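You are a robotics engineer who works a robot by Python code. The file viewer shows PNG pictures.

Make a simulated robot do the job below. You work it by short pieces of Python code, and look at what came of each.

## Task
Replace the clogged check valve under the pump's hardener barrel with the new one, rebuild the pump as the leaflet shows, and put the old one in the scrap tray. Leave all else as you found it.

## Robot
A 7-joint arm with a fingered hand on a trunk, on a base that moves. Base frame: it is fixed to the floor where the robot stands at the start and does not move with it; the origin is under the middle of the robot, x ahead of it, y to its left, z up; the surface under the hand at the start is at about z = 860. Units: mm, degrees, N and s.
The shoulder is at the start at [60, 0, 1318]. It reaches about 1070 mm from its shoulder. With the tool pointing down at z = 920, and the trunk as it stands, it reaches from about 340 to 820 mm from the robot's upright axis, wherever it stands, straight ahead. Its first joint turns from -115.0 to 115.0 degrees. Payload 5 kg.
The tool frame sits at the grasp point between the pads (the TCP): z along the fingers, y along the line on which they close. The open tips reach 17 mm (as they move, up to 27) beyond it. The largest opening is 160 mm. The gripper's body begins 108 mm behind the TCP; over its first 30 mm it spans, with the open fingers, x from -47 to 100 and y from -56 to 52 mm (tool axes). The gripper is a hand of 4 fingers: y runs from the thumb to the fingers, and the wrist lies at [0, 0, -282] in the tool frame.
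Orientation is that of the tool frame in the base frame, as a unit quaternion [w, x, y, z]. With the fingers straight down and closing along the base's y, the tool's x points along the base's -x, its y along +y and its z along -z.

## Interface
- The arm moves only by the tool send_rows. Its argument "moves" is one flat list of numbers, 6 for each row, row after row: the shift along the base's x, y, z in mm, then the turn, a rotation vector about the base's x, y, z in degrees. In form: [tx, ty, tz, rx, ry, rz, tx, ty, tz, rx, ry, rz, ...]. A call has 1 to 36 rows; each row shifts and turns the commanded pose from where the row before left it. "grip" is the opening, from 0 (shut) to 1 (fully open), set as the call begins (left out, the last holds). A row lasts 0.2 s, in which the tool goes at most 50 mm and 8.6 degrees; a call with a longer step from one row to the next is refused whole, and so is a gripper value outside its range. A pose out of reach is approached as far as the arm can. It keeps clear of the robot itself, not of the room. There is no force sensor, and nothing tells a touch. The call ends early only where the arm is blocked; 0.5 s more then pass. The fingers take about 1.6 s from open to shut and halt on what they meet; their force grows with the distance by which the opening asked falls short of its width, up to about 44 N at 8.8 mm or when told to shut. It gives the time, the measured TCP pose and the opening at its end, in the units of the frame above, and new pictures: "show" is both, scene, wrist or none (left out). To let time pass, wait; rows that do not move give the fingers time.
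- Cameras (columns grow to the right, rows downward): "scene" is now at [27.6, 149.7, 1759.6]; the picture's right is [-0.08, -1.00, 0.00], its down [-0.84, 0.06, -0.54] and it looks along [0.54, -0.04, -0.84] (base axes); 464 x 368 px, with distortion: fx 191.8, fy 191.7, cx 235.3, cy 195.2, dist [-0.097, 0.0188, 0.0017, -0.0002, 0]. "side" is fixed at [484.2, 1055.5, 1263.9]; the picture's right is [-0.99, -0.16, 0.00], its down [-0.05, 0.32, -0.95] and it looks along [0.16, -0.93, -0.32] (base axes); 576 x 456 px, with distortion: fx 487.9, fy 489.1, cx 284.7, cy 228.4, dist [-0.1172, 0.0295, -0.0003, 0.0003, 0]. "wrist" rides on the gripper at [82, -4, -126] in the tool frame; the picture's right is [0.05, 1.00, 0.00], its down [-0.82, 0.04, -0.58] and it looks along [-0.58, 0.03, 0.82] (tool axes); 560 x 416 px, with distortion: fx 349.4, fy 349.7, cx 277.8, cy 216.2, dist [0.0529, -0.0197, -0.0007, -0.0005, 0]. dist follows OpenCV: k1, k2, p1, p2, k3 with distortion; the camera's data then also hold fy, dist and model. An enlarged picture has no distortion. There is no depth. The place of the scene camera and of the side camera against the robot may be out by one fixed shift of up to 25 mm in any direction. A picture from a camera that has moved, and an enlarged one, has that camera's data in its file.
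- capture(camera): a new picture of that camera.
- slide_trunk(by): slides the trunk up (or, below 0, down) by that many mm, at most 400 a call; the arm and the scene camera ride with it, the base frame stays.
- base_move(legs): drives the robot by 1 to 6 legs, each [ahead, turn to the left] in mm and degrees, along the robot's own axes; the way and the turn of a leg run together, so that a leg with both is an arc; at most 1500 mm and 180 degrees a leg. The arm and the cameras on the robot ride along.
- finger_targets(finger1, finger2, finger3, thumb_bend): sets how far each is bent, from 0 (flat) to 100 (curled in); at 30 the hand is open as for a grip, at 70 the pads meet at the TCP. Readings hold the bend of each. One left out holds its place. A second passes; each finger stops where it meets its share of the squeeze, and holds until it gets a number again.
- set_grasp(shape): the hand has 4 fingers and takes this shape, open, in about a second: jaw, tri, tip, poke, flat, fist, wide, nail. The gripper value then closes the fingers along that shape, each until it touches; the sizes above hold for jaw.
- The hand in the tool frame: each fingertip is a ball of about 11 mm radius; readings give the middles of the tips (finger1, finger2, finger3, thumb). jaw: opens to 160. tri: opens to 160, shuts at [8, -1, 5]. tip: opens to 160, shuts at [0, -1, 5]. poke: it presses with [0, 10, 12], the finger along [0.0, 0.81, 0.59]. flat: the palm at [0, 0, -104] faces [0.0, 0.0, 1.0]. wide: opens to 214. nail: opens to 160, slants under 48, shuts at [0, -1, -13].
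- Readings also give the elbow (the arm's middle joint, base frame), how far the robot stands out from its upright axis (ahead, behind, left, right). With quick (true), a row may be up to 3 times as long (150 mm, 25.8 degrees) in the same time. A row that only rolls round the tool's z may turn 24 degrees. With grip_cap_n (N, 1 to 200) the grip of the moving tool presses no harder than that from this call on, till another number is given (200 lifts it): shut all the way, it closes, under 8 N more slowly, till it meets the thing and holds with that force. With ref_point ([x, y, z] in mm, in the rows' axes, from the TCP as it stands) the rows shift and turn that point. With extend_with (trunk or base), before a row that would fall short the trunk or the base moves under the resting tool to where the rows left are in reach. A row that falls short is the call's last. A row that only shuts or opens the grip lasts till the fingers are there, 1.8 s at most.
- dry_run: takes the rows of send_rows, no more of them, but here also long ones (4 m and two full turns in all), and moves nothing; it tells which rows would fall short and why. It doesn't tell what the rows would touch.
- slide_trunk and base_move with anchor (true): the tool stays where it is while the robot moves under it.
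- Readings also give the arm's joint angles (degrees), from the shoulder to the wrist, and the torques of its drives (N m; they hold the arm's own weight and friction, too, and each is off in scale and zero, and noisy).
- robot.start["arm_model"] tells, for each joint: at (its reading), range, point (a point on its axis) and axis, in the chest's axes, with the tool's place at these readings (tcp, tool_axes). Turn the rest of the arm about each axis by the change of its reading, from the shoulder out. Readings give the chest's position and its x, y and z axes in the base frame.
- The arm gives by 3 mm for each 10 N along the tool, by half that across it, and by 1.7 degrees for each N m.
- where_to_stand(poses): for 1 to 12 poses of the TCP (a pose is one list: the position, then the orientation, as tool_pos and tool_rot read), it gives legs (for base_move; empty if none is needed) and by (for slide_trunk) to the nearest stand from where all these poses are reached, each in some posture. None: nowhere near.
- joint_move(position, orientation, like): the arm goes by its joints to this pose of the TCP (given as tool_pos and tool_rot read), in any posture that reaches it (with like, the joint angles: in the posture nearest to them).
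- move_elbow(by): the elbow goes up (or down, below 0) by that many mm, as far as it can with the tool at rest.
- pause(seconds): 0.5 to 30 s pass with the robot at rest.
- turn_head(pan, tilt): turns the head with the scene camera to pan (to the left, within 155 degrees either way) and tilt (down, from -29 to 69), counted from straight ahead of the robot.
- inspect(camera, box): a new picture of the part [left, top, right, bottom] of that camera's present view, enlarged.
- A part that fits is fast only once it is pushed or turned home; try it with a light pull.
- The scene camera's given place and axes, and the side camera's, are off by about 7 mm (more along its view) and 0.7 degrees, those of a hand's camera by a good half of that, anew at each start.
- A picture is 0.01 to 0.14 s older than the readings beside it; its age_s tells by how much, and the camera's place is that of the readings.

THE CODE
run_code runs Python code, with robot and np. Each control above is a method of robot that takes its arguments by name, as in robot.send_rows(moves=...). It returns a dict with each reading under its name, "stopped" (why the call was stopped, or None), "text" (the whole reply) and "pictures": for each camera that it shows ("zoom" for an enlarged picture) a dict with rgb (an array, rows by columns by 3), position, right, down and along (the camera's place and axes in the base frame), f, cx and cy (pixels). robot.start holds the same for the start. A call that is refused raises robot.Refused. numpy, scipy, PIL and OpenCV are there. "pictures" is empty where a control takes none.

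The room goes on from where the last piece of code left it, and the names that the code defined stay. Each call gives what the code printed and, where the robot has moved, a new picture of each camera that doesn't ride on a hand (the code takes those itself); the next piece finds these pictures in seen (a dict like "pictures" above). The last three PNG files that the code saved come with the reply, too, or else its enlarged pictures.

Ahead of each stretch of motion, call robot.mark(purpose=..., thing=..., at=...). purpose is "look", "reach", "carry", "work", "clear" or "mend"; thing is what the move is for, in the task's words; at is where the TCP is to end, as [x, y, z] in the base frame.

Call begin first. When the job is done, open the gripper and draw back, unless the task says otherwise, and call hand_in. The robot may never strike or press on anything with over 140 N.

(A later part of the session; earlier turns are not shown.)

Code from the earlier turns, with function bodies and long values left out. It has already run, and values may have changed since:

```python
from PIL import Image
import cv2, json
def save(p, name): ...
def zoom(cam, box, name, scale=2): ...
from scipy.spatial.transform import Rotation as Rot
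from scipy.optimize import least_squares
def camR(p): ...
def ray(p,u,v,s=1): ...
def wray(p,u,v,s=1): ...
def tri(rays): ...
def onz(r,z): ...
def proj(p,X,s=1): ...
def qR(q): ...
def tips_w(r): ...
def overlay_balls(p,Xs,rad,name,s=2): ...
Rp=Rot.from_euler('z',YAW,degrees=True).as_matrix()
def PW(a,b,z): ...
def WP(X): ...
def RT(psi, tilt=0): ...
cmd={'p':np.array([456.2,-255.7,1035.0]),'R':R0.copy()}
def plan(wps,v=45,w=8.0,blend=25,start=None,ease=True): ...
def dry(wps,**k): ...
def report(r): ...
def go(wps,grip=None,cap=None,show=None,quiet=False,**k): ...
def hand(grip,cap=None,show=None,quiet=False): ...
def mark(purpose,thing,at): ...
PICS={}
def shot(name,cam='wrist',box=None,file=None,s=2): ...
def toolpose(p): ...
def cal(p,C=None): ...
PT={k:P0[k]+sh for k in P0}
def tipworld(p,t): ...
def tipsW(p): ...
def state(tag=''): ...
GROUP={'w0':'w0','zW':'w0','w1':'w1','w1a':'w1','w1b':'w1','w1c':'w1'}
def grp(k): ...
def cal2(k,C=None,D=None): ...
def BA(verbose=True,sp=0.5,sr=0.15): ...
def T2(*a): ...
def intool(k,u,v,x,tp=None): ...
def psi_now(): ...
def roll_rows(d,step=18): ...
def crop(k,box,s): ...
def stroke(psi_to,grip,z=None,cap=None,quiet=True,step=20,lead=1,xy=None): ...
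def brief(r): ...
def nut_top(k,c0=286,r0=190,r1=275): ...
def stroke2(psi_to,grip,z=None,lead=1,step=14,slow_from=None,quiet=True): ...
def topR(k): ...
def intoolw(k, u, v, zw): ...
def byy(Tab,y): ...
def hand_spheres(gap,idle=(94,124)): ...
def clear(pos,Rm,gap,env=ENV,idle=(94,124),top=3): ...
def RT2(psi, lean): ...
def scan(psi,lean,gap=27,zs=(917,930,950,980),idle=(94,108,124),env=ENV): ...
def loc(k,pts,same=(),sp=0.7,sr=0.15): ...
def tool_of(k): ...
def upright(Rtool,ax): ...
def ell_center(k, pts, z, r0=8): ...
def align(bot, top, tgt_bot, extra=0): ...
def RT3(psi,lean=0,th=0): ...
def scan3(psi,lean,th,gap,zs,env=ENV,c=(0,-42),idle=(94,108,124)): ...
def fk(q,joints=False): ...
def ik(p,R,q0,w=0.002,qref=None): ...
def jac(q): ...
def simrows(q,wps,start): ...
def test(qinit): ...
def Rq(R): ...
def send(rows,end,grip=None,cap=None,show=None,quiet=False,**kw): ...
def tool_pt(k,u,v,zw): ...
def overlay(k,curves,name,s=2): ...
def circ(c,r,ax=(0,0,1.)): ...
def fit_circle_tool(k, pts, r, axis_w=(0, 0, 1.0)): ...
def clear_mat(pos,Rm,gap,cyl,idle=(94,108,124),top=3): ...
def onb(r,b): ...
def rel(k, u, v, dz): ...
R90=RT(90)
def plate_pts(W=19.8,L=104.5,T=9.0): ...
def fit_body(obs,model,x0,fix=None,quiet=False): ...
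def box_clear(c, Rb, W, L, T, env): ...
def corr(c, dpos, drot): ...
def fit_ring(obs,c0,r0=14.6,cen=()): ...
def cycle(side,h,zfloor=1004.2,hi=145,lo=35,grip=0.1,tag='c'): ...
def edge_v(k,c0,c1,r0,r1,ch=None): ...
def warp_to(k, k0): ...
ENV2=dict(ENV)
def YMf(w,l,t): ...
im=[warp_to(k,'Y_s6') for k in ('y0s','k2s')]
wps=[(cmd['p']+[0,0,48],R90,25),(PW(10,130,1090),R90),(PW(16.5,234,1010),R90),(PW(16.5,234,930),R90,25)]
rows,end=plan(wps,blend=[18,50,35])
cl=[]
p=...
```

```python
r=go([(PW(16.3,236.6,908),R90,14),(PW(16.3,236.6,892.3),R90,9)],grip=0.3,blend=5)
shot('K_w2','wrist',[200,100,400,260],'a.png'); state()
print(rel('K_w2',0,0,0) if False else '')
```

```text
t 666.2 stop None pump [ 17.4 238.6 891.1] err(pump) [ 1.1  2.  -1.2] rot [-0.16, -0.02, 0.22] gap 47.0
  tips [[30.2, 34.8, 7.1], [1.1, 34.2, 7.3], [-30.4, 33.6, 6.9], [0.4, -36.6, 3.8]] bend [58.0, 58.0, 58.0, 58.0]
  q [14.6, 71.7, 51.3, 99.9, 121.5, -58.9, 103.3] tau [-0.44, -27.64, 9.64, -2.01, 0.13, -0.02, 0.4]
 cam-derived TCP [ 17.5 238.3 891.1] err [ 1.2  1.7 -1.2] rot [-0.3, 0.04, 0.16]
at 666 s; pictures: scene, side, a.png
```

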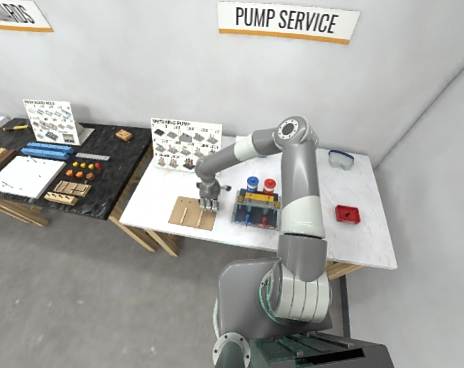

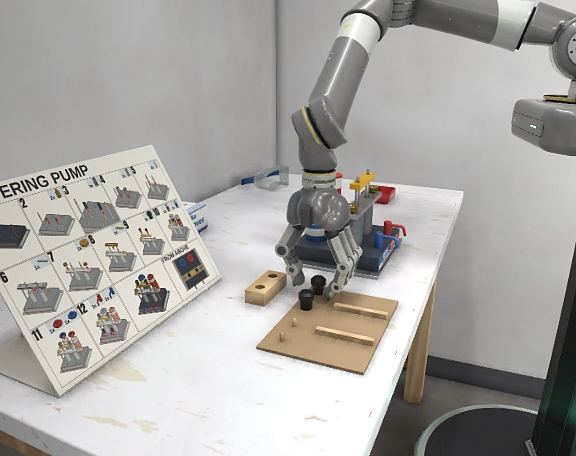

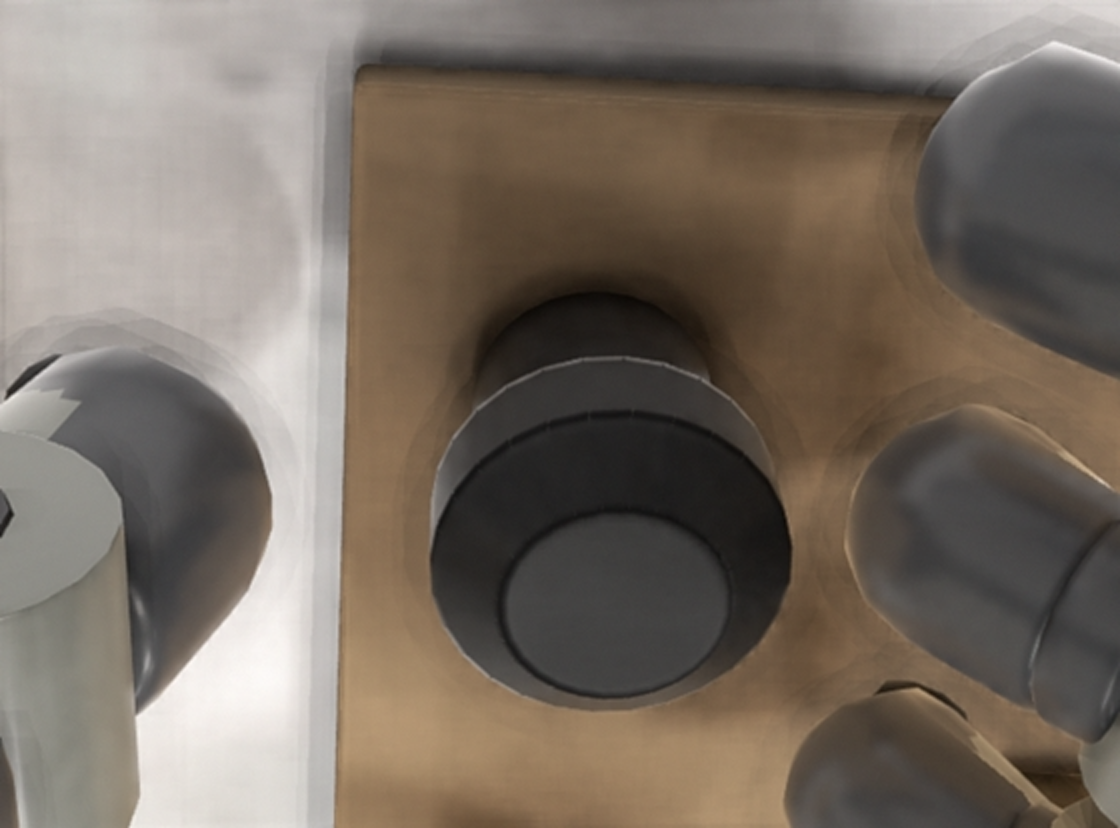

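```python
for dz in (6.5,7.8): print(dz,rel('K_w2',615,602,dz))
# same measure in the pictures of the teardown grips
print('k2',rel('k2',2*(822-560),2*266,6.8),'kl2',rel('kl2',2*268,2*(676-414),5.8))
print(PICS['k2']['rgb'].shape)
```

```text
6.5 (array([ 0.6,  4.2, -6.5]), array([-4.2, -0.6,  6.5]))
7.8 (array([ 1.5,  4. , -7.8]), array([-4. , -1.5,  7.8]))
k2 (array([ 1.2,  4.6, -6.8]), array([-4.6, -1.1,  6.8])) kl2 (array([ 1.4,  5.7, -5.8]), array([-5.7, -1.4,  5.8]))
(414, 560, 3)
at 666 s; pictures: none, as the robot has not moved
```

```python
r=send(np.zeros((4,6)),dict(cmd),0.1,15,None,False)
shot('K_w3','wrist',[200,100,400,260],'a.png'); shot('K_s3','side',[280,250,350,320],'b.png'); state()
```

```text
t 667.8 stop None pump [ 17.3 238.6 891.5] err(pump) [ 1.   2.  -0.8] rot [-0.09, 0.07, 0.22] gap 21.8
  tips [[29.9, 14.0, 3.9], [-0.6, 26.1, 7.1], [-30.9, 13.8, 3.5], [-0.2, -21.1, 3.1]] bend [69.0, 62.0, 69.0, 65.0]
  q [14.6, 71.6, 51.3, 99.9, 121.5, -58.9, 103.3] tau [-0.17, -27.32, 9.92, -2.23, 0.15, -0.1, 0.39]
 cam-derived TCP [ 17.4 238.2 891.5] err [ 1.1  1.6 -0.8] rot [-0.27, -0.01, 0.18]
at 668 s; pictures: scene, side, a.png, b.png
```

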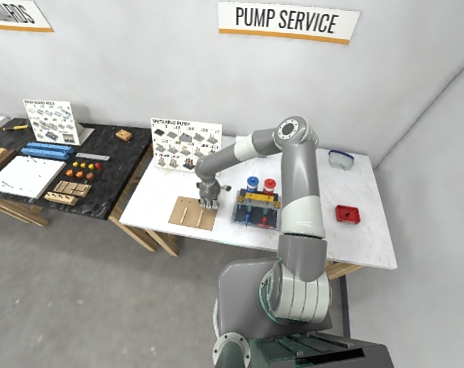

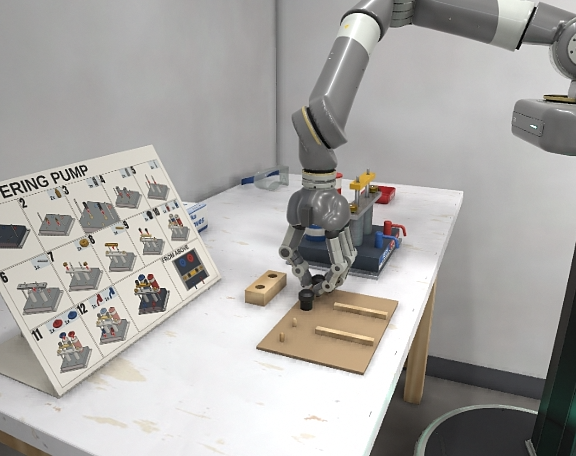

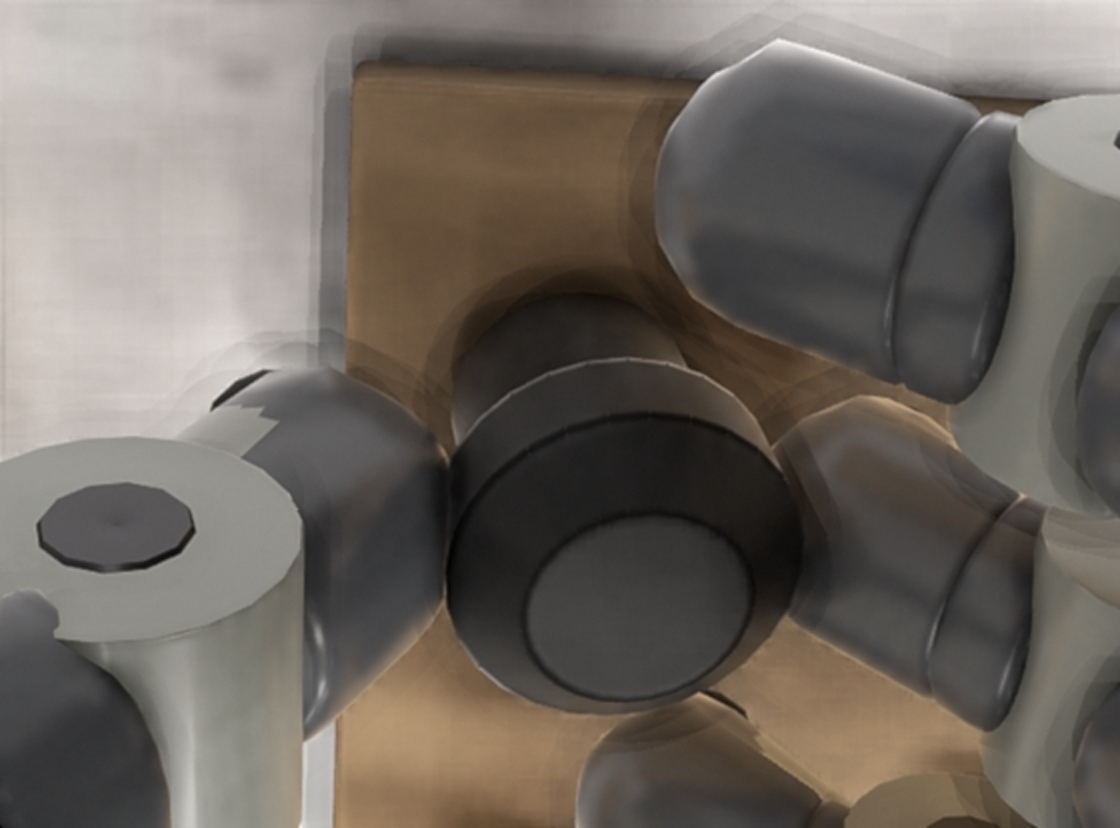

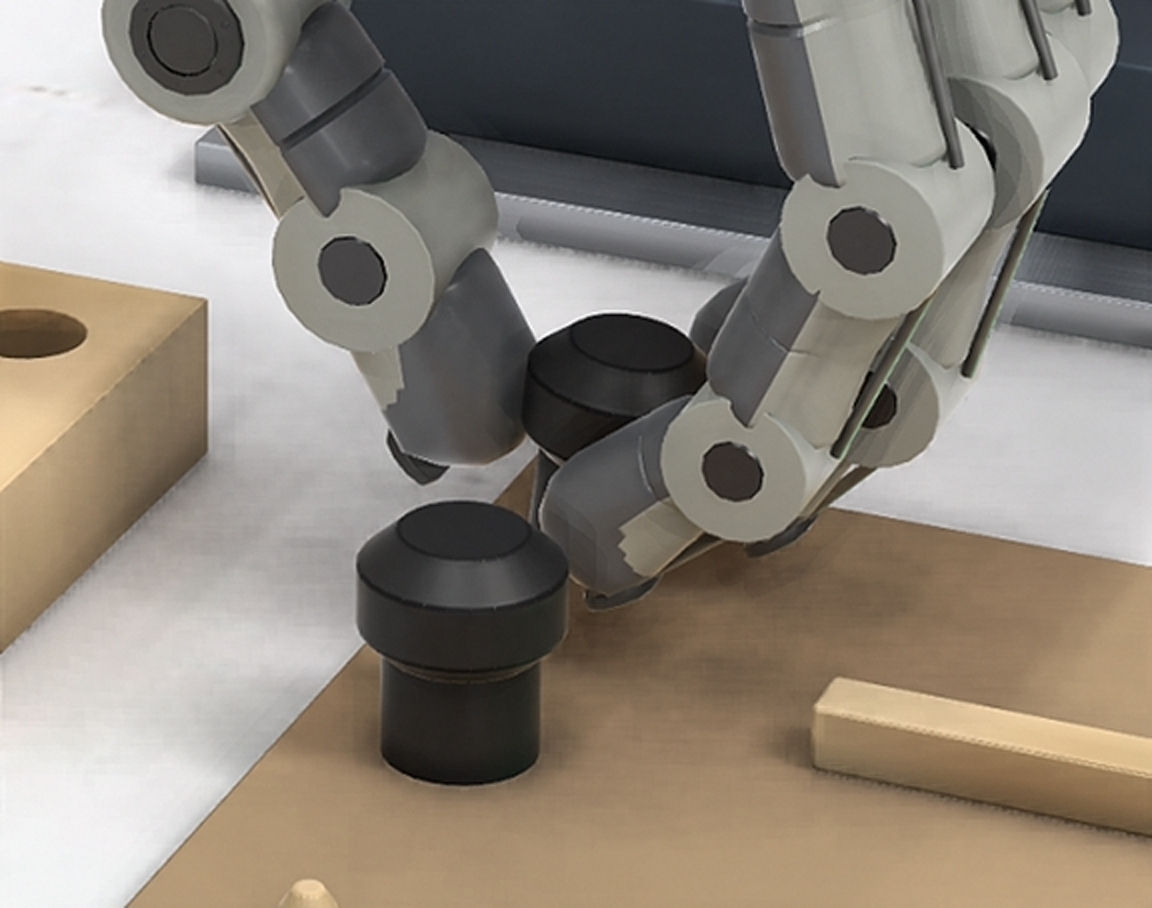

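```python
RK=Rot.from_rotvec(np.radians(Rp@np.array([0,6.5,0.]))).as_matrix()@R90
botT=np.array([0.8,2.0,26.2])
def over(bot,Rm,botT,err=(0.8,1.8,-0.6)): return PW(*(np.array(bot)-err))-Rm@botT
pK=over((0.2,-41.5,1058),RK,botT); print(WP(pK))
wps=[(cmd['p']+[0,0,40],R90,20),(PW(14,215,1070),R90),(PW(8,110,1115),RK),(pK+[0,0,28],RK,35),(pK,RK,12)]
rows,end=plan(wps,blend=[15,50,45,14]); p=cmd['p'].copy(); Rm=cmd['R'].copy()
for r_ in rows:
    p=p+r_[:3]; Rm=Rot.from_rotvec(np.radians(r_[3:])).as_matrix()@Rm
    print(np.round(WP(p+Rm@botT),0).tolist(),clear(WP(p),Rm,26,ENV2,idle=(14,),top=1))
print(clear(WP(pK+[0,0,-21]),RK,26,ENV2,idle=(14,),top=4))
```

```text
[   4.4  -42.5 1084.4]
[14.0, 236.0, 877.0] [(41.9, 'nutL', 'cam')]
[14.0, 236.0, 897.0] [(55.2, 'nutL', 'cam')]
[14.0, 232.0, 932.0] [(76.3, 'ykL', 'cam')]
[13.0, 225.0, 975.0] [(71.7, 'plate', 'idle')]
[12.0, 216.0, 1017.0] [(79.8, 'plate', 'idle')]
[10.0, 190.0, 1051.0] [(82.9, 'nutL', 'idle')]
[7.0, 151.0, 1071.0] [(67.6, 'ykL', 'idle')]
[4.0, 112.0, 1084.0] [(55.9, 'pinL', 'idle')]
[2.0, 76.0, 1088.0] [(50.0, 'pinL', 'idle')]
[1.0, 42.0, 1088.0] [(50.2, 'pinL', 'f2')]
[1.0, 8.0, 1087.0] [(49.2, 'pinL', 'idle')]
[-0.0, -26.0, 1087.0] [(49.1, 'pinR', 'idle')]
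[-1.0, -43.0, 1076.0] [(38.1, 'pinR', 'th')]
[-1.0, -43.0, 1064.0] [(27.8, 'pinR', 'f2')]
[-1.0, -43.0, 1059.0] [(23.2, 'pinR', 'f2')]
[(8.4, 'pinR', 'f2'), (12.9, 'ykR', 'th'), (13.4, 'ykM', 'idle'), (26.7, 'rodR', 'f2')]
at 668 s; pictures: none, as the robot has not moved
```

```python
mark('carry','right black knob',pK+[0,0,-21])
r=send(rows,end,0.1,15,None,False)
shot('K_w4','wrist',[200,100,400,260],'a.png'); shot('K_s4','side',[335,140,395,188],'b.png'); shot('K_wf4','wrist',None,'c.png'); state()
```

```text
t 671.3 stop None pump [   4.7  -42.3 1084.4] err(pump) [ 0.4  0.2 -0. ] rot [0.0, 0.04, 0.36] gap 18.2
  tips [[29.6, 15.3, 5.3], [-0.2, 24.3, 7.4], [-29.6, 14.2, 4.7], [0.3, -23.2, 3.6]] bend [68.0, 63.0, 69.0, 65.0]
  q [65.1, 51.8, 73.6, 121.5, 145.4, -74.2, 74.8] tau [0.12, -19.49, 9.14, -3.49, 0.19, -0.04, 0.43]
 cam-derived TCP [   4.3  -41.2 1083.8] err [-0.1  1.3 -0.6] rot [-0.09, 0.03, 0.3]
at 671 s; pictures: scene, side, a.png, b.png, c.png
```

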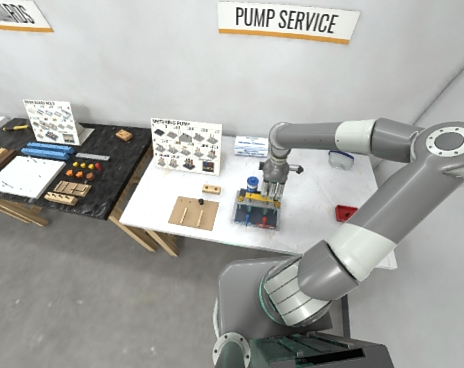

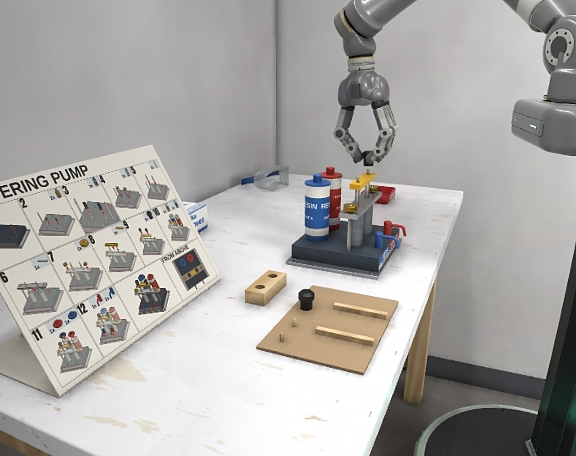

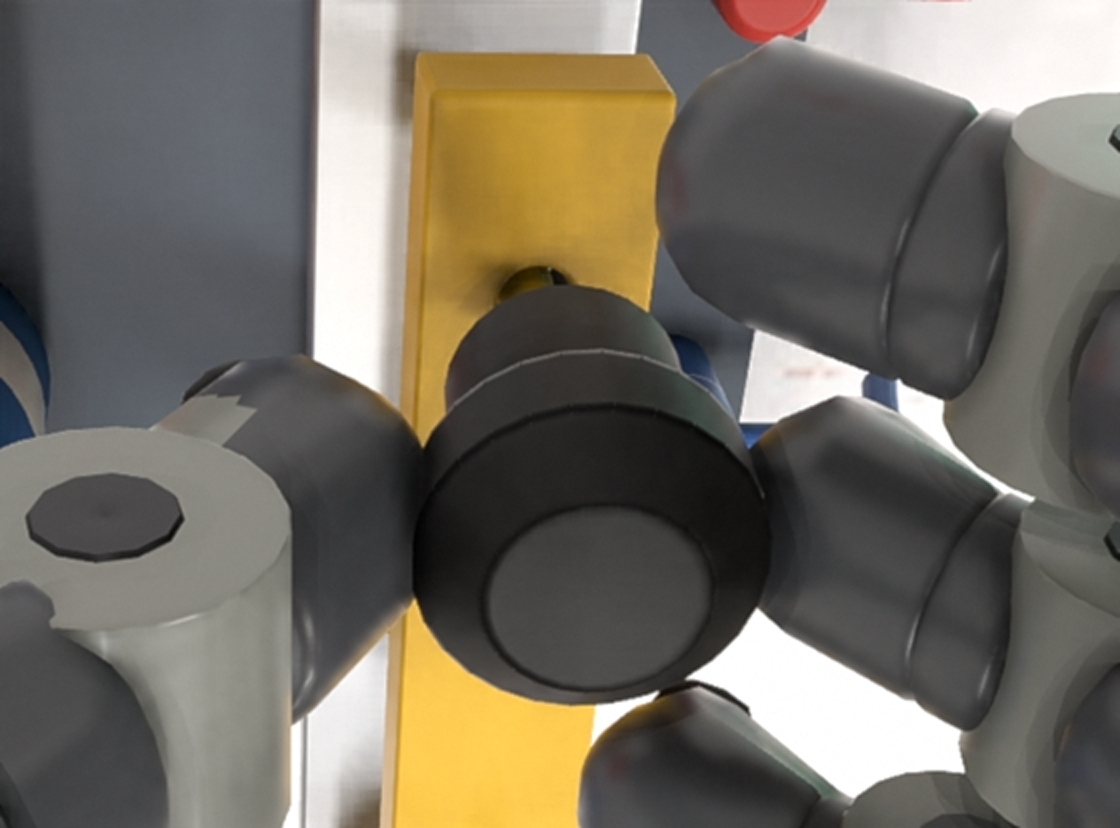

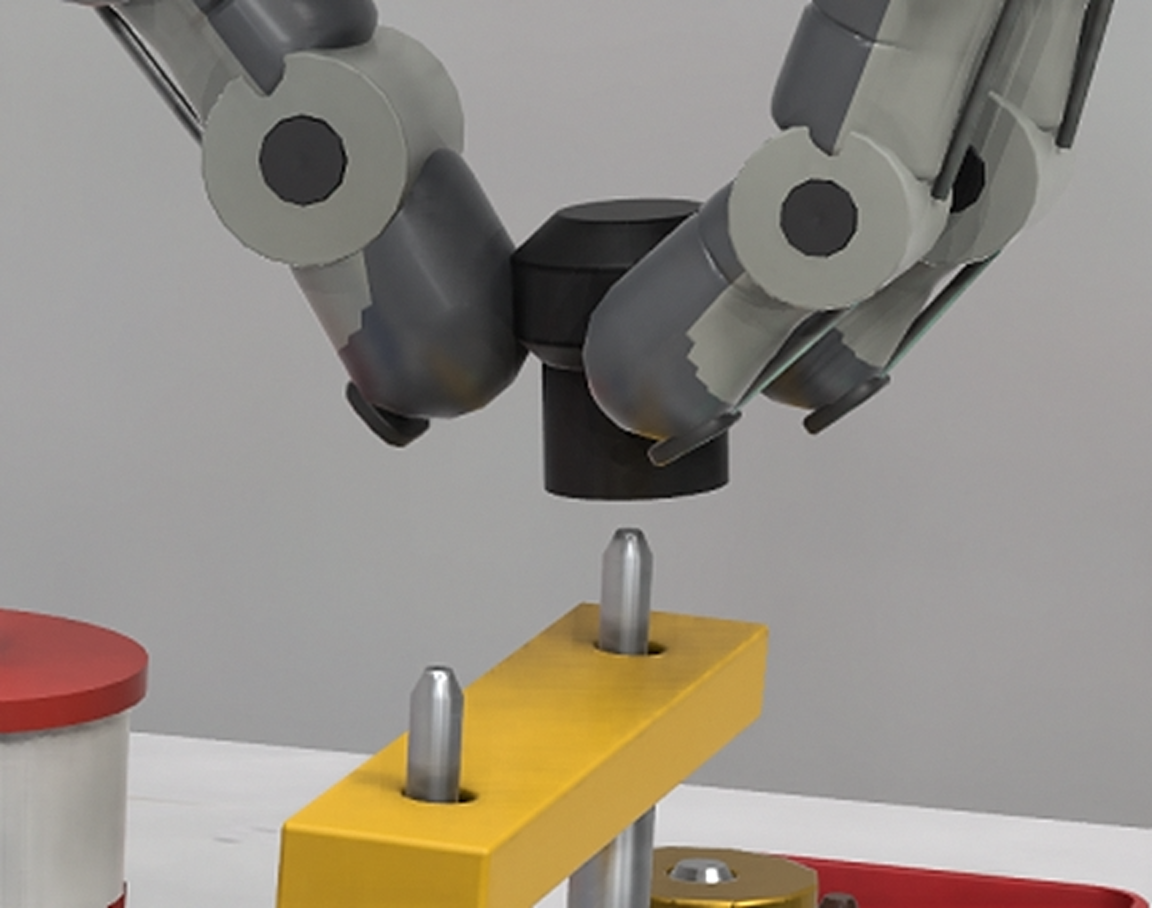

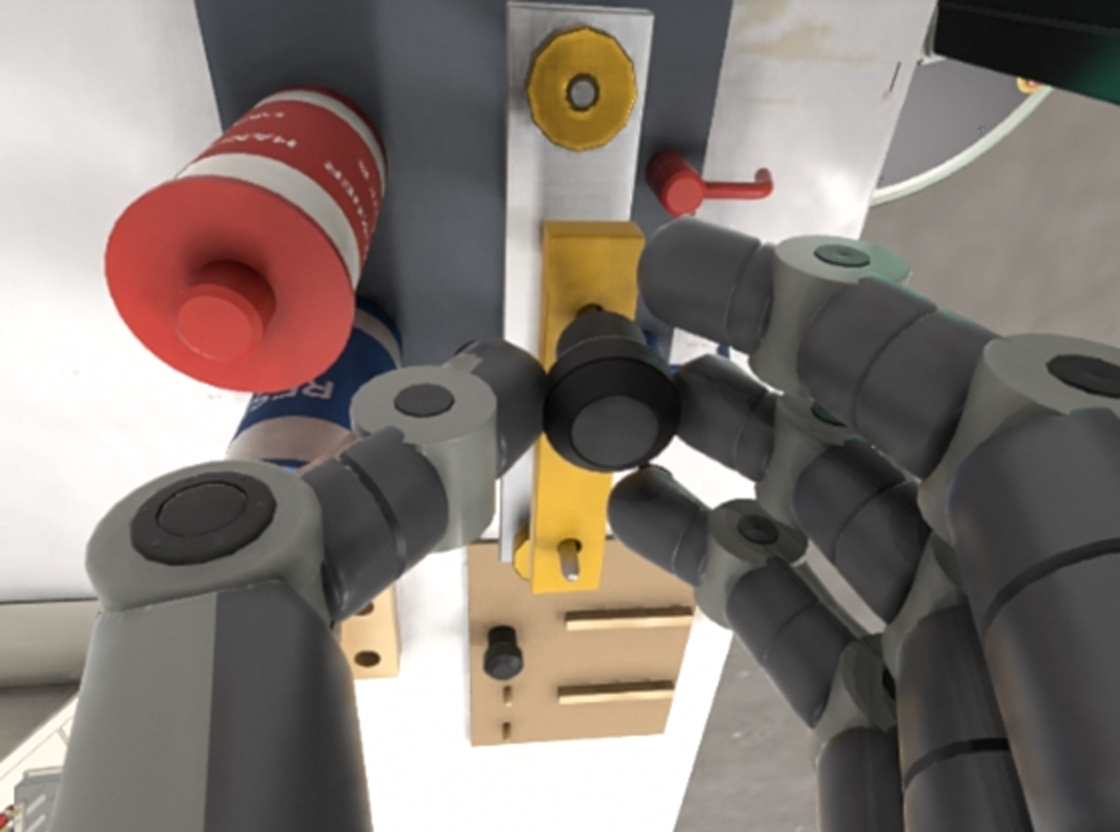

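```python
GROUP['K_wf4']='K_w4'
loc('K_w4',[('nutR',582,92,'K_wf4'),('spR',683,192,'K_wf4'),('lidR',215,323,'K_wf4'),('pinL',573,575,'K_wf4'),('plFR',654,15,'K_wf4'),('matBL',472,745,'K_wf4'),('matFL',663,733,'K_wf4')],same=('K_wf4',))
def fit_knob(obs,x0,dims=None,quiet=False):
    # rings: 0 top flat, 1 head upper edge, 2 head lower edge, 3 foot ; 'c0'/'c3' centres
    def res(x):
        D=dims if dims is not None else x[5:]
        rr=[D[0],D[1],D[1],D[2]]; zz=[0,D[3],D[4],33.5]
        c=PW(*x[:3]); n=Rp@np.array([np.tan(np.radians(x[3])),np.tan(np.radians(x[4])),1.]); n/=np.linalg.norm(n); out=[]
        e1=np.cross(n,[0,1,0]); e1/=np.linalg.norm(e1); e2=np.cross(n,e1); th=np.linspace(0,2*np.pi,720)
        for k,i,u,v in obs:
            o,d=wray(cal2(k),u,v,2)
            if isinstance(i,str): out+=list(np.cross(c-n*zz[int(i[1])]-o,d)); continue
            C=c-n*zz[i]+rr[i]*(np.outer(np.cos(th),e1)+np.outer(np.sin(th),e2))
            V=np.cross(C-o,d); dist=np.linalg.norm(V,axis=1); j=dist.argmin()
            t=V[(j+1)%719]-V[j-1]; t/=np.linalg.norm(t); w=V[j]-t*(V[j]@t); out.append(float(np.cross(t,w)@d))
        return out
    s=least_squares(res,np.r_[x0,[] if dims is not None else [9,14.5,11,6,14]],diff_step=None,x_scale=1.0)
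    x=s.x; n=np.array([np.tan(np.radians(x[3])),np.tan(np.radians(x[4])),1.]); n/=np.linalg.norm(n)
    if not quiet: print('knob top',np.round(x[:3],2),'lean',np.round(x[3:5],2),'foot',np.round(x[:3]-n*33.5,2),'dims',np.round(x[5:],2),'rms',round(float(np.sqrt(np.mean(s.fun**2))),2))
    return x,PW(*x[:3]),PW(*(x[:3]-n*33.5))
# calibrate the shape on the upright knob on the mat
loc('K_w2',[('matBR',357,78)]); 
o0=[('K_w2','c0',615,602),('K_w2',0,502,600),('K_w2',0,730,600),('K_w2',0,620,511),('K_w2',0,612,694),('K_w2',1,432,560),('K_w2',1,791,556),('K_w2',1,615,414),('K_w2',2,612,357),('K_w2',2,478,408),('K_w2',2,735,403),('K_w2',3,598,292),('K_w2',3,500,333),('K_w2',3,690,335),
    ('K_s','c0',559,332),('K_s',1,490,356),('K_s',1,629,360),('K_s',3,557,498),('K_s',1,560,388),('K_s',2,560,420)]
x,_,_=fit_knob(o0,[12.9,237.6,898.8,0,0]); KD=x[5:]
o1=[('K_w4','c0',598,597),('K_w4',0,485,598),('K_w4',0,712,594),('K_w4',0,603,505),('K_w4',0,594,689),('K_w4',1,414,560),('K_w4',1,772,545),('K_w4',1,600,405),('K_w4',2,597,350),('K_w4',2,470,392),('K_w4',2,715,392),('K_w4',3,570,285),('K_w4',3,470,325),('K_w4',3,660,328),
    ('K_s4',0,556,214),('K_s4',0,635,199),('K_s4',1,512,256),('K_s4',3,545,487),('K_s4',3,728,484),('K_s4',3,635,500)]
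x,kt,kb=fit_knob(o1,[2,-42,1091,0,0],KD)
print('pin',onb(wray(cal2('K_s4'),628,531,2),-41.5), 'pinL',WP(T2(('K_wf4',573,575),('K_s4',437,669))[0]))
```

```text
loc K_w4 [0.19, 0.12, -0.11] [0.03, -0.02, 0.01] res [0.2, -0.35, 0.39, 0.84, 0.45, 0.06, -0.33, 0.07, -0.69, -0.42, -0.62, 0.16, 0.57, -0.34]
loc K_w2 [-0.49, 0.36, 0.11] [0.0, 0.01, -0.01] res [0.06, 0.05]
knob top [ 12.9 237.6 898.9] lean [-0.1  2. ] foot [ 12.9 236.4 865.4] dims [ 8.8 14.2  9.7  5.5 13.1] rms 0.16
knob top [   2.2  -41.8 1090.2] lean [3.8 1.9] foot [   0.   -42.9 1056.8] dims [] rms 0.42
pin [   0.4  -41.5 1051.6] pinL [   0.2   41.5 1051.6]
at 671 s; pictures: none, as the robot has not moved
```

```python
o0b=o0+[('K_s',3,506,480),('K_s',3,608,480)]
x,_,_=fit_knob(o0b,[12.9,237.6,898.8,0,0])
for KD_ in ([8.8,14.3,10.7,5.5,13.1],[8.8,14.3,10.7,5.5,14]):
    fit_knob(o0b,[12.9,237.6,898.8,0,0],KD_); x,kt,kb=fit_knob(o1,[2,-42,1091,0,0],KD_)
x,kt,kb=fit_knob(o1,[2,-42,1091,0,0])
x,kt,kb=fit_knob(o1+[('K_s4','c3',636,486)],[2,-42,1091,0,0])
print(onb(wray(cal2('K_s4'),636,486,2),-42))
```

```text
knob top [ 12.9 237.6 899. ] lean [0.2 0.5] foot [ 12.8 237.3 865.5] dims [ 8.7 14.2 10.4  5.9 13.5] rms 0.21
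knob top [ 12.8 237.7 898.9] lean [0.2 0.2] foot [ 12.8 237.6 865.4] dims [] rms 0.27
knob top [   2.3  -41.8 1090.3] lean [ 4.2 -0.3] foot [  -0.2  -41.6 1056.8] dims [] rms 0.22
knob top [ 12.9 237.6 899.1] lean [0.2 0. ] foot [ 12.7 237.6 865.6] dims [] rms 0.28
knob top [   2.2  -41.7 1090.3] lean [ 4.1 -0.2] foot [  -0.2  -41.6 1056.9] dims [] rms 0.18
knob top [   2.2  -41.7 1090.2] lean [ 4.2 -1.1] foot [  -0.2  -41.1 1056.8] dims [ 8.8 14.4 11.   4.8 14.2] rms 0.15
knob top [   2.3  -41.8 1090.3] lean [ 4.3 -0.8] foot [  -0.2  -41.3 1056.9] dims [ 8.8 14.3 10.9  4.9 14.1] rms 0.15
[  -0.1  -42.  1057. ]
at 671 s; pictures: none, as the robot has not moved
```

```python
KD=[8.8,14.3,10.8,5.2,14.0]
p1,R1=corr(kb,(0.4,0,0),(-0.3,-4.2,0))
r=go([(p1+[0,0,-2],R1,3),(p1+[0,0,-12],R1,5)],grip=0.1,blend=0.5,w=2.5)
shot('K_w5','wrist',[200,100,400,260],'a.png'); shot('K_s5','side',[335,140,395,188],'b.png'); state()
```

```text
t 672.8 stop None pump [   3.1  -39.6 1073.2] err(pump) [0.4 2.8 0.5] rot [0.09, 0.04, 0.4] gap 18.2
  tips [[29.7, 12.5, 3.5], [-0.2, 24.3, 7.4], [-30.7, 12.8, 3.5], [0.3, -23.2, 3.6]] bend [69.0, 63.0, 69.0, 65.0]
  q [66.0, 51.2, 73.6, 125.3, 138.5, -68.8, 77.4] tau [0.01, -18.06, 9.04, -3.64, 0.15, 0.02, 0.36]
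 cam-derived TCP [   2.6  -39.8 1072.4] err [-0.2  2.5 -0.3] rot [-0.02, 0.14, 0.28]
at 673 s; pictures: scene, side, a.png, b.png
```

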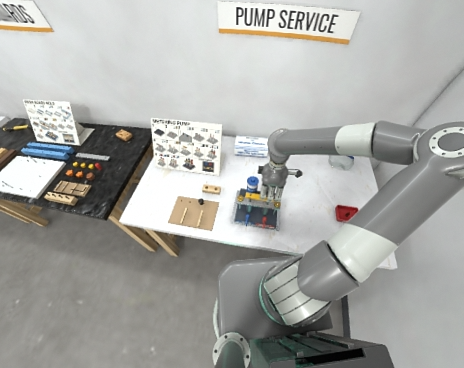

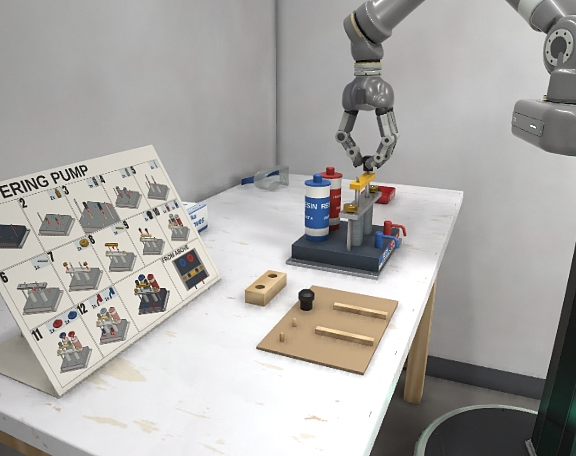

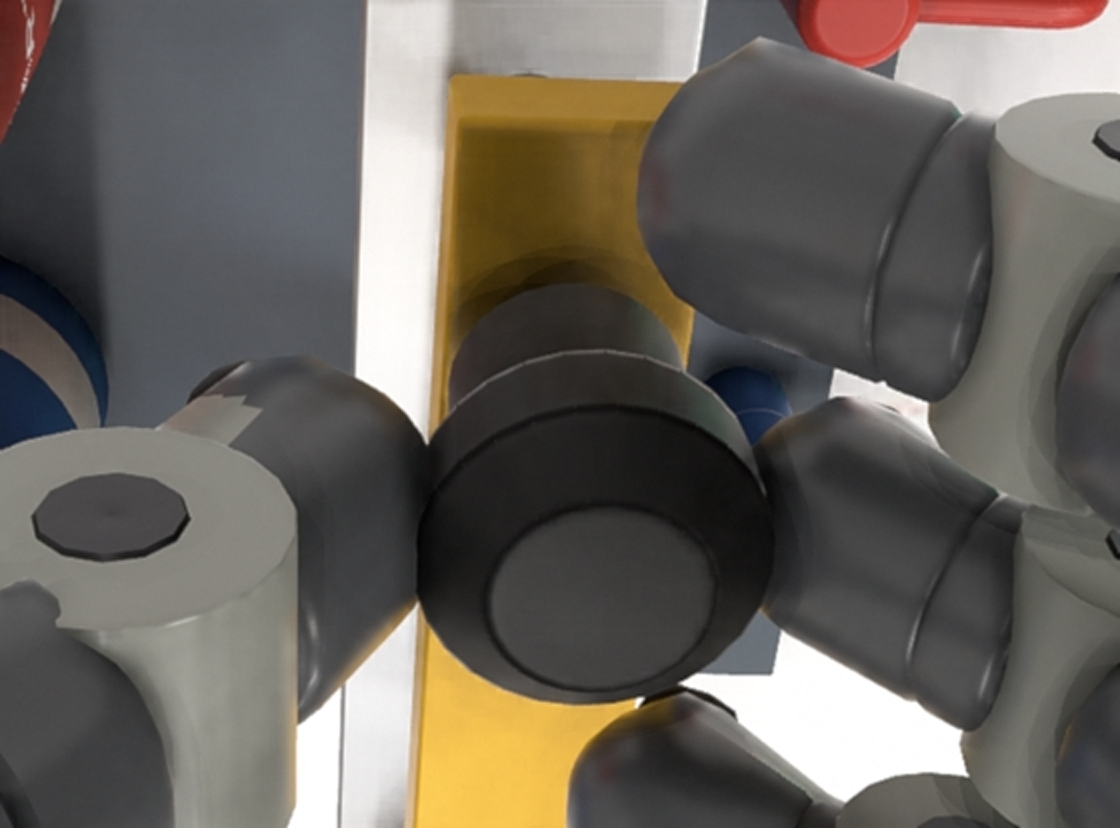

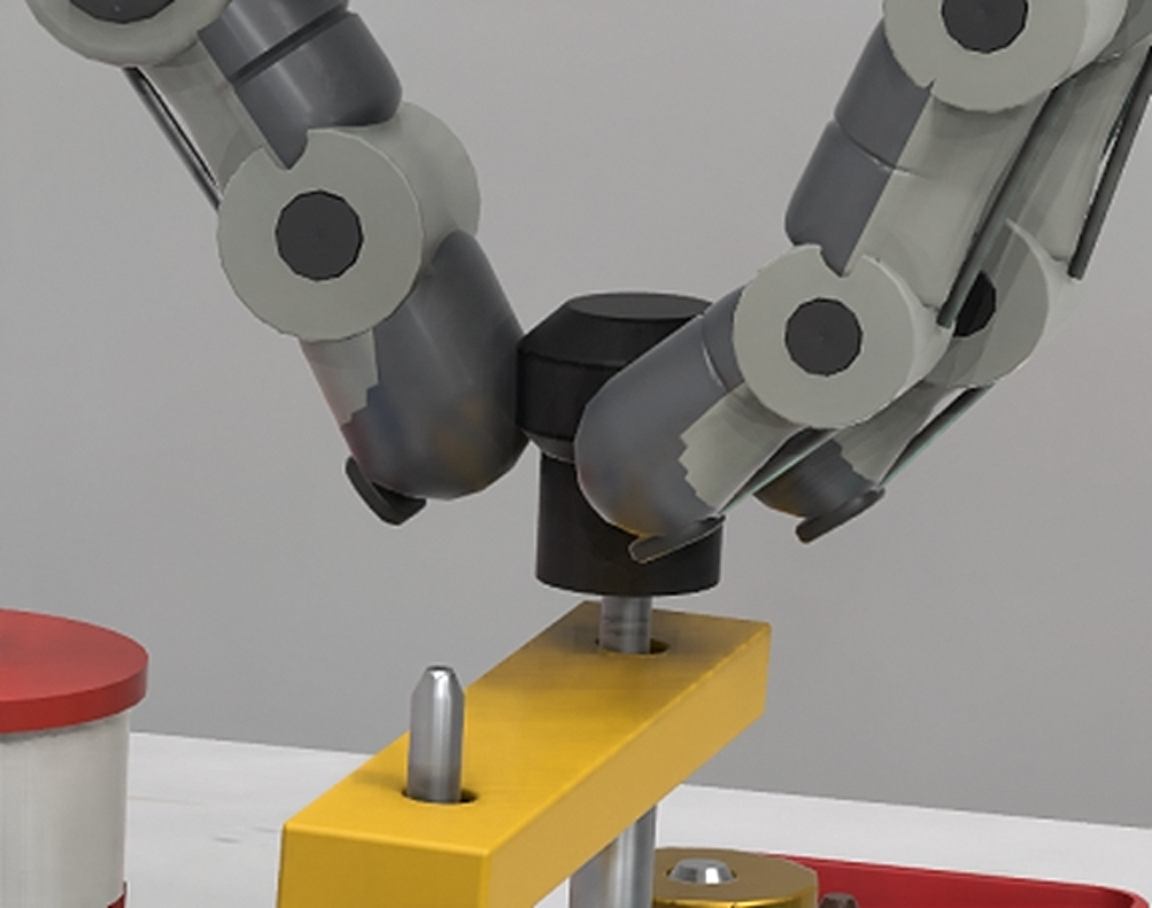

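```python
zf=onb(wray(cal2('K_s5'),629,581,2),-41.3); print(zf)
mark('work','right black knob',cmd['p']+[0,0,-9.5])
r=go([(cmd['p']+Rp@np.array([0,-0.4,-9.5]),None,4)],grip=0.1)
shot('K_w6','wrist',[200,100,400,260],'a.png'); shot('K_s6','side',[335,140,395,188],'b.png'); state()
Image.fromarray(cv2.resize(np.hstack([warp_to('k2s','K_s6')[140:454,120:420],PICS['K_s6']['rgb'][140:454,120:420]]),None,fx=2,fy=2,interpolation=cv2.INTER_CUBIC)).save('c.png')
```

```text
[  -0.1  -41.3 1045.6]
t 674.0 stop None pump [   2.9  -41.5 1063.5] err(pump) [0.1 1.2 0.3] rot [0.09, 0.04, 0.4] gap 18.2
  tips [[29.9, 12.2, 4.1], [0.5, 24.6, 6.4], [-30.3, 12.6, 4.1], [0.0, -22.3, 3.4]] bend [70.0, 63.0, 70.0, 65.0]
  q [65.3, 51.8, 72.4, 125.4, 137.1, -67.9, 77.6] tau [-0.57, -17.62, 8.43, -3.31, 0.15, -0.07, 0.37]
 cam-derived TCP [   3.7  -41.4 1064. ] err [1.  1.4 0.8] rot [0.04, 0.13, 0.3]
at 674 s; pictures: scene, side, a.png, b.png, c.png
```

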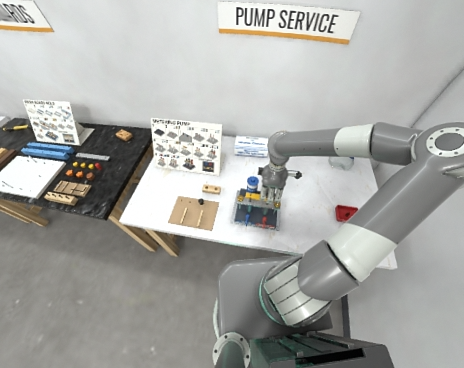

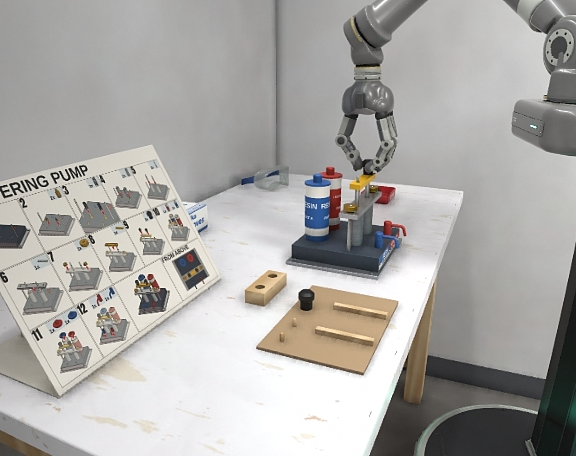

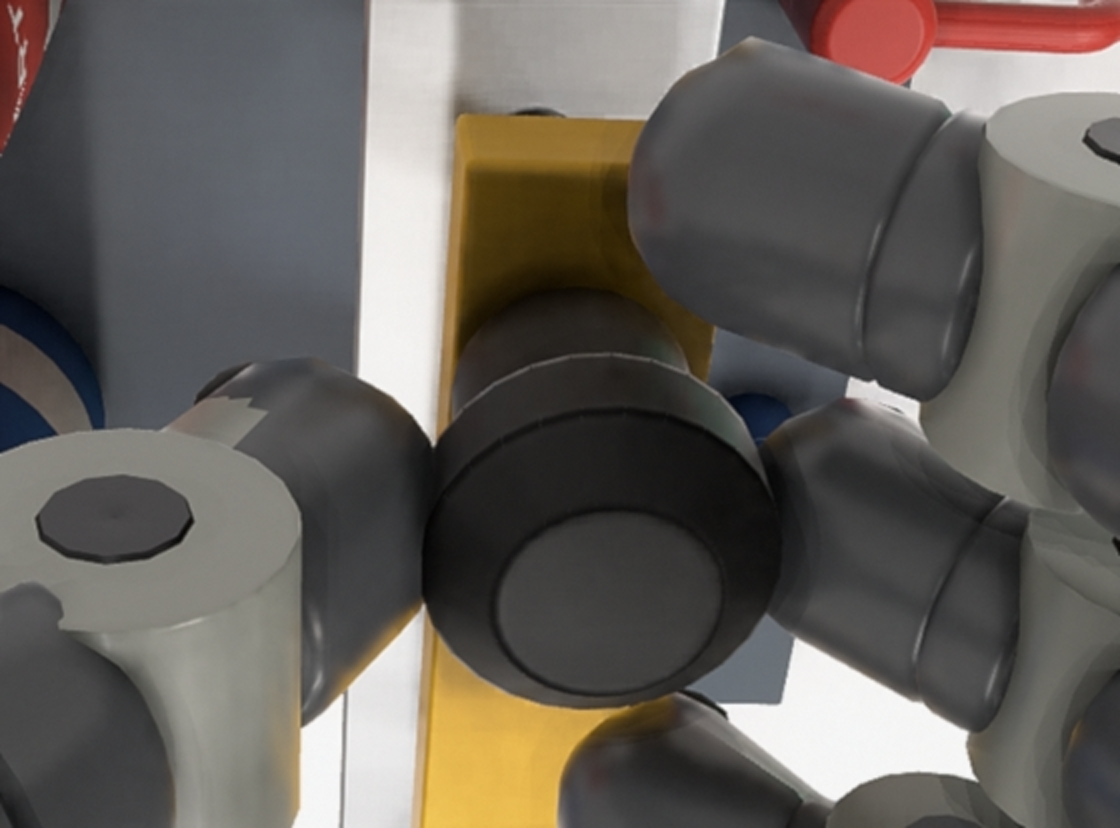

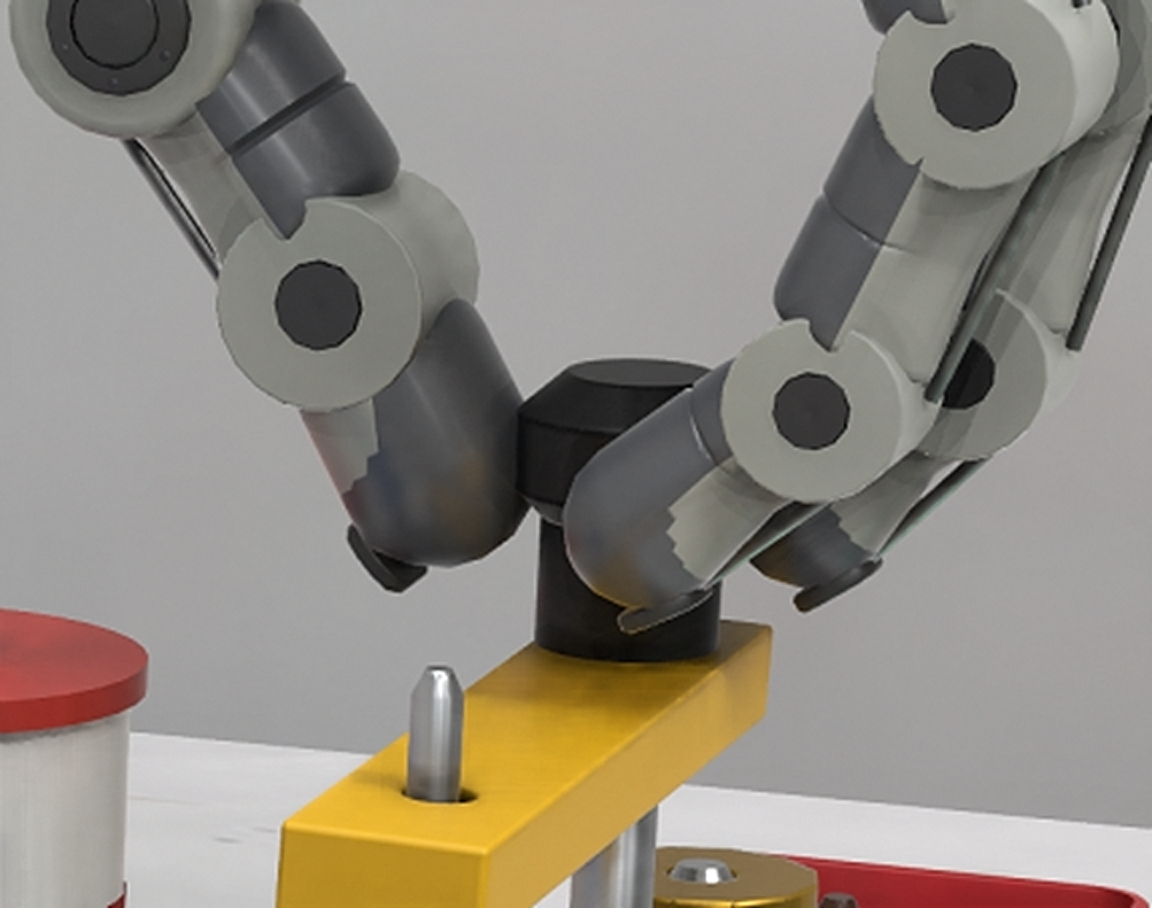

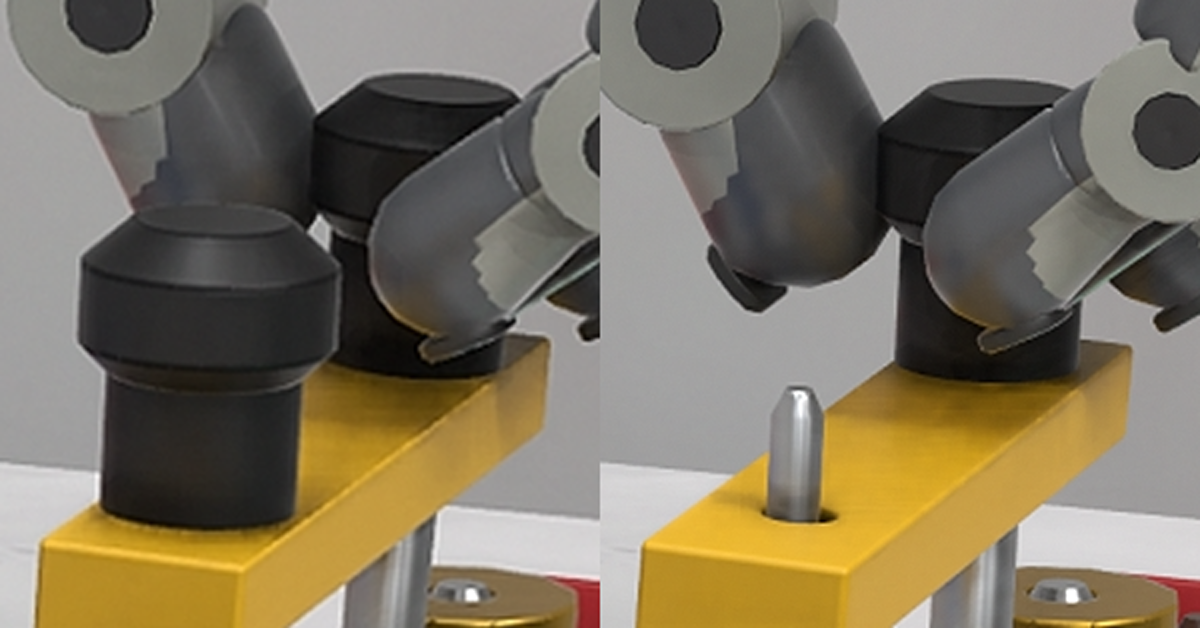

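```python
r=go([(cmd['p']+np.array([0,0,-2.5]),None,2)],grip=0.1)
shot('K_w7','wrist',[200,100,400,260],'a.png'); shot('K_s7','side',[335,140,395,188],'b.png'); state()
for k in ('K_s4','K_s5','K_s6','K_s7'):
    print(k,'knobtop',edge_v(k,305,330,90,200),'foot',edge_v(k,300,325,315,340),'yokeFRtop',edge_v(k,368,380,305,325),'pinL',edge_v(k,216,221,325,342),'yokeL',edge_v(k,160,230,405,440))
Image.fromarray(np.hstack([PICS[k]['rgb'] for k in ('k3s','kl3')])).save('c.png')
```

```text
t 674.9 stop None pump [   3.2  -41.4 1063. ] err(pump) [0.5 1.3 2.3] rot [0.09, 0.04, 0.4] gap 18.4
  tips [[29.3, 14.1, 4.2], [0.4, 24.0, 6.9], [-29.3, 14.9, 5.3], [0.0, -22.3, 3.4]] bend [69.0, 63.0, 69.0, 65.0]
  q [65.2, 51.9, 72.3, 125.3, 137.0, -67.8, 77.6] tau [-0.69, -16.63, 7.38, -3.23, 0.17, -0.22, 0.4]
 cam-derived TCP [   4.1  -41.2 1063.5] err [1.4 1.6 2.8] rot [0.05, 0.07, 0.31]
K_s4 knobtop 99.09 foot 326.83 yokeFRtop 310.63 pinL 334.72 yokeL 422.52
K_s5 knobtop 146.04 foot 326.72 yokeFRtop 309.42 pinL 334.77 yokeL 422.62
K_s6 knobtop 178.91 foot 330.89 yokeFRtop 310.69 pinL 334.71 yokeL 422.49
K_s7 knobtop 179.26 foot 330.82 yokeFRtop 310.84 pinL 334.8 yokeL 422.49
at 675 s; pictures: scene, side, a.png, b.png, c.png
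```

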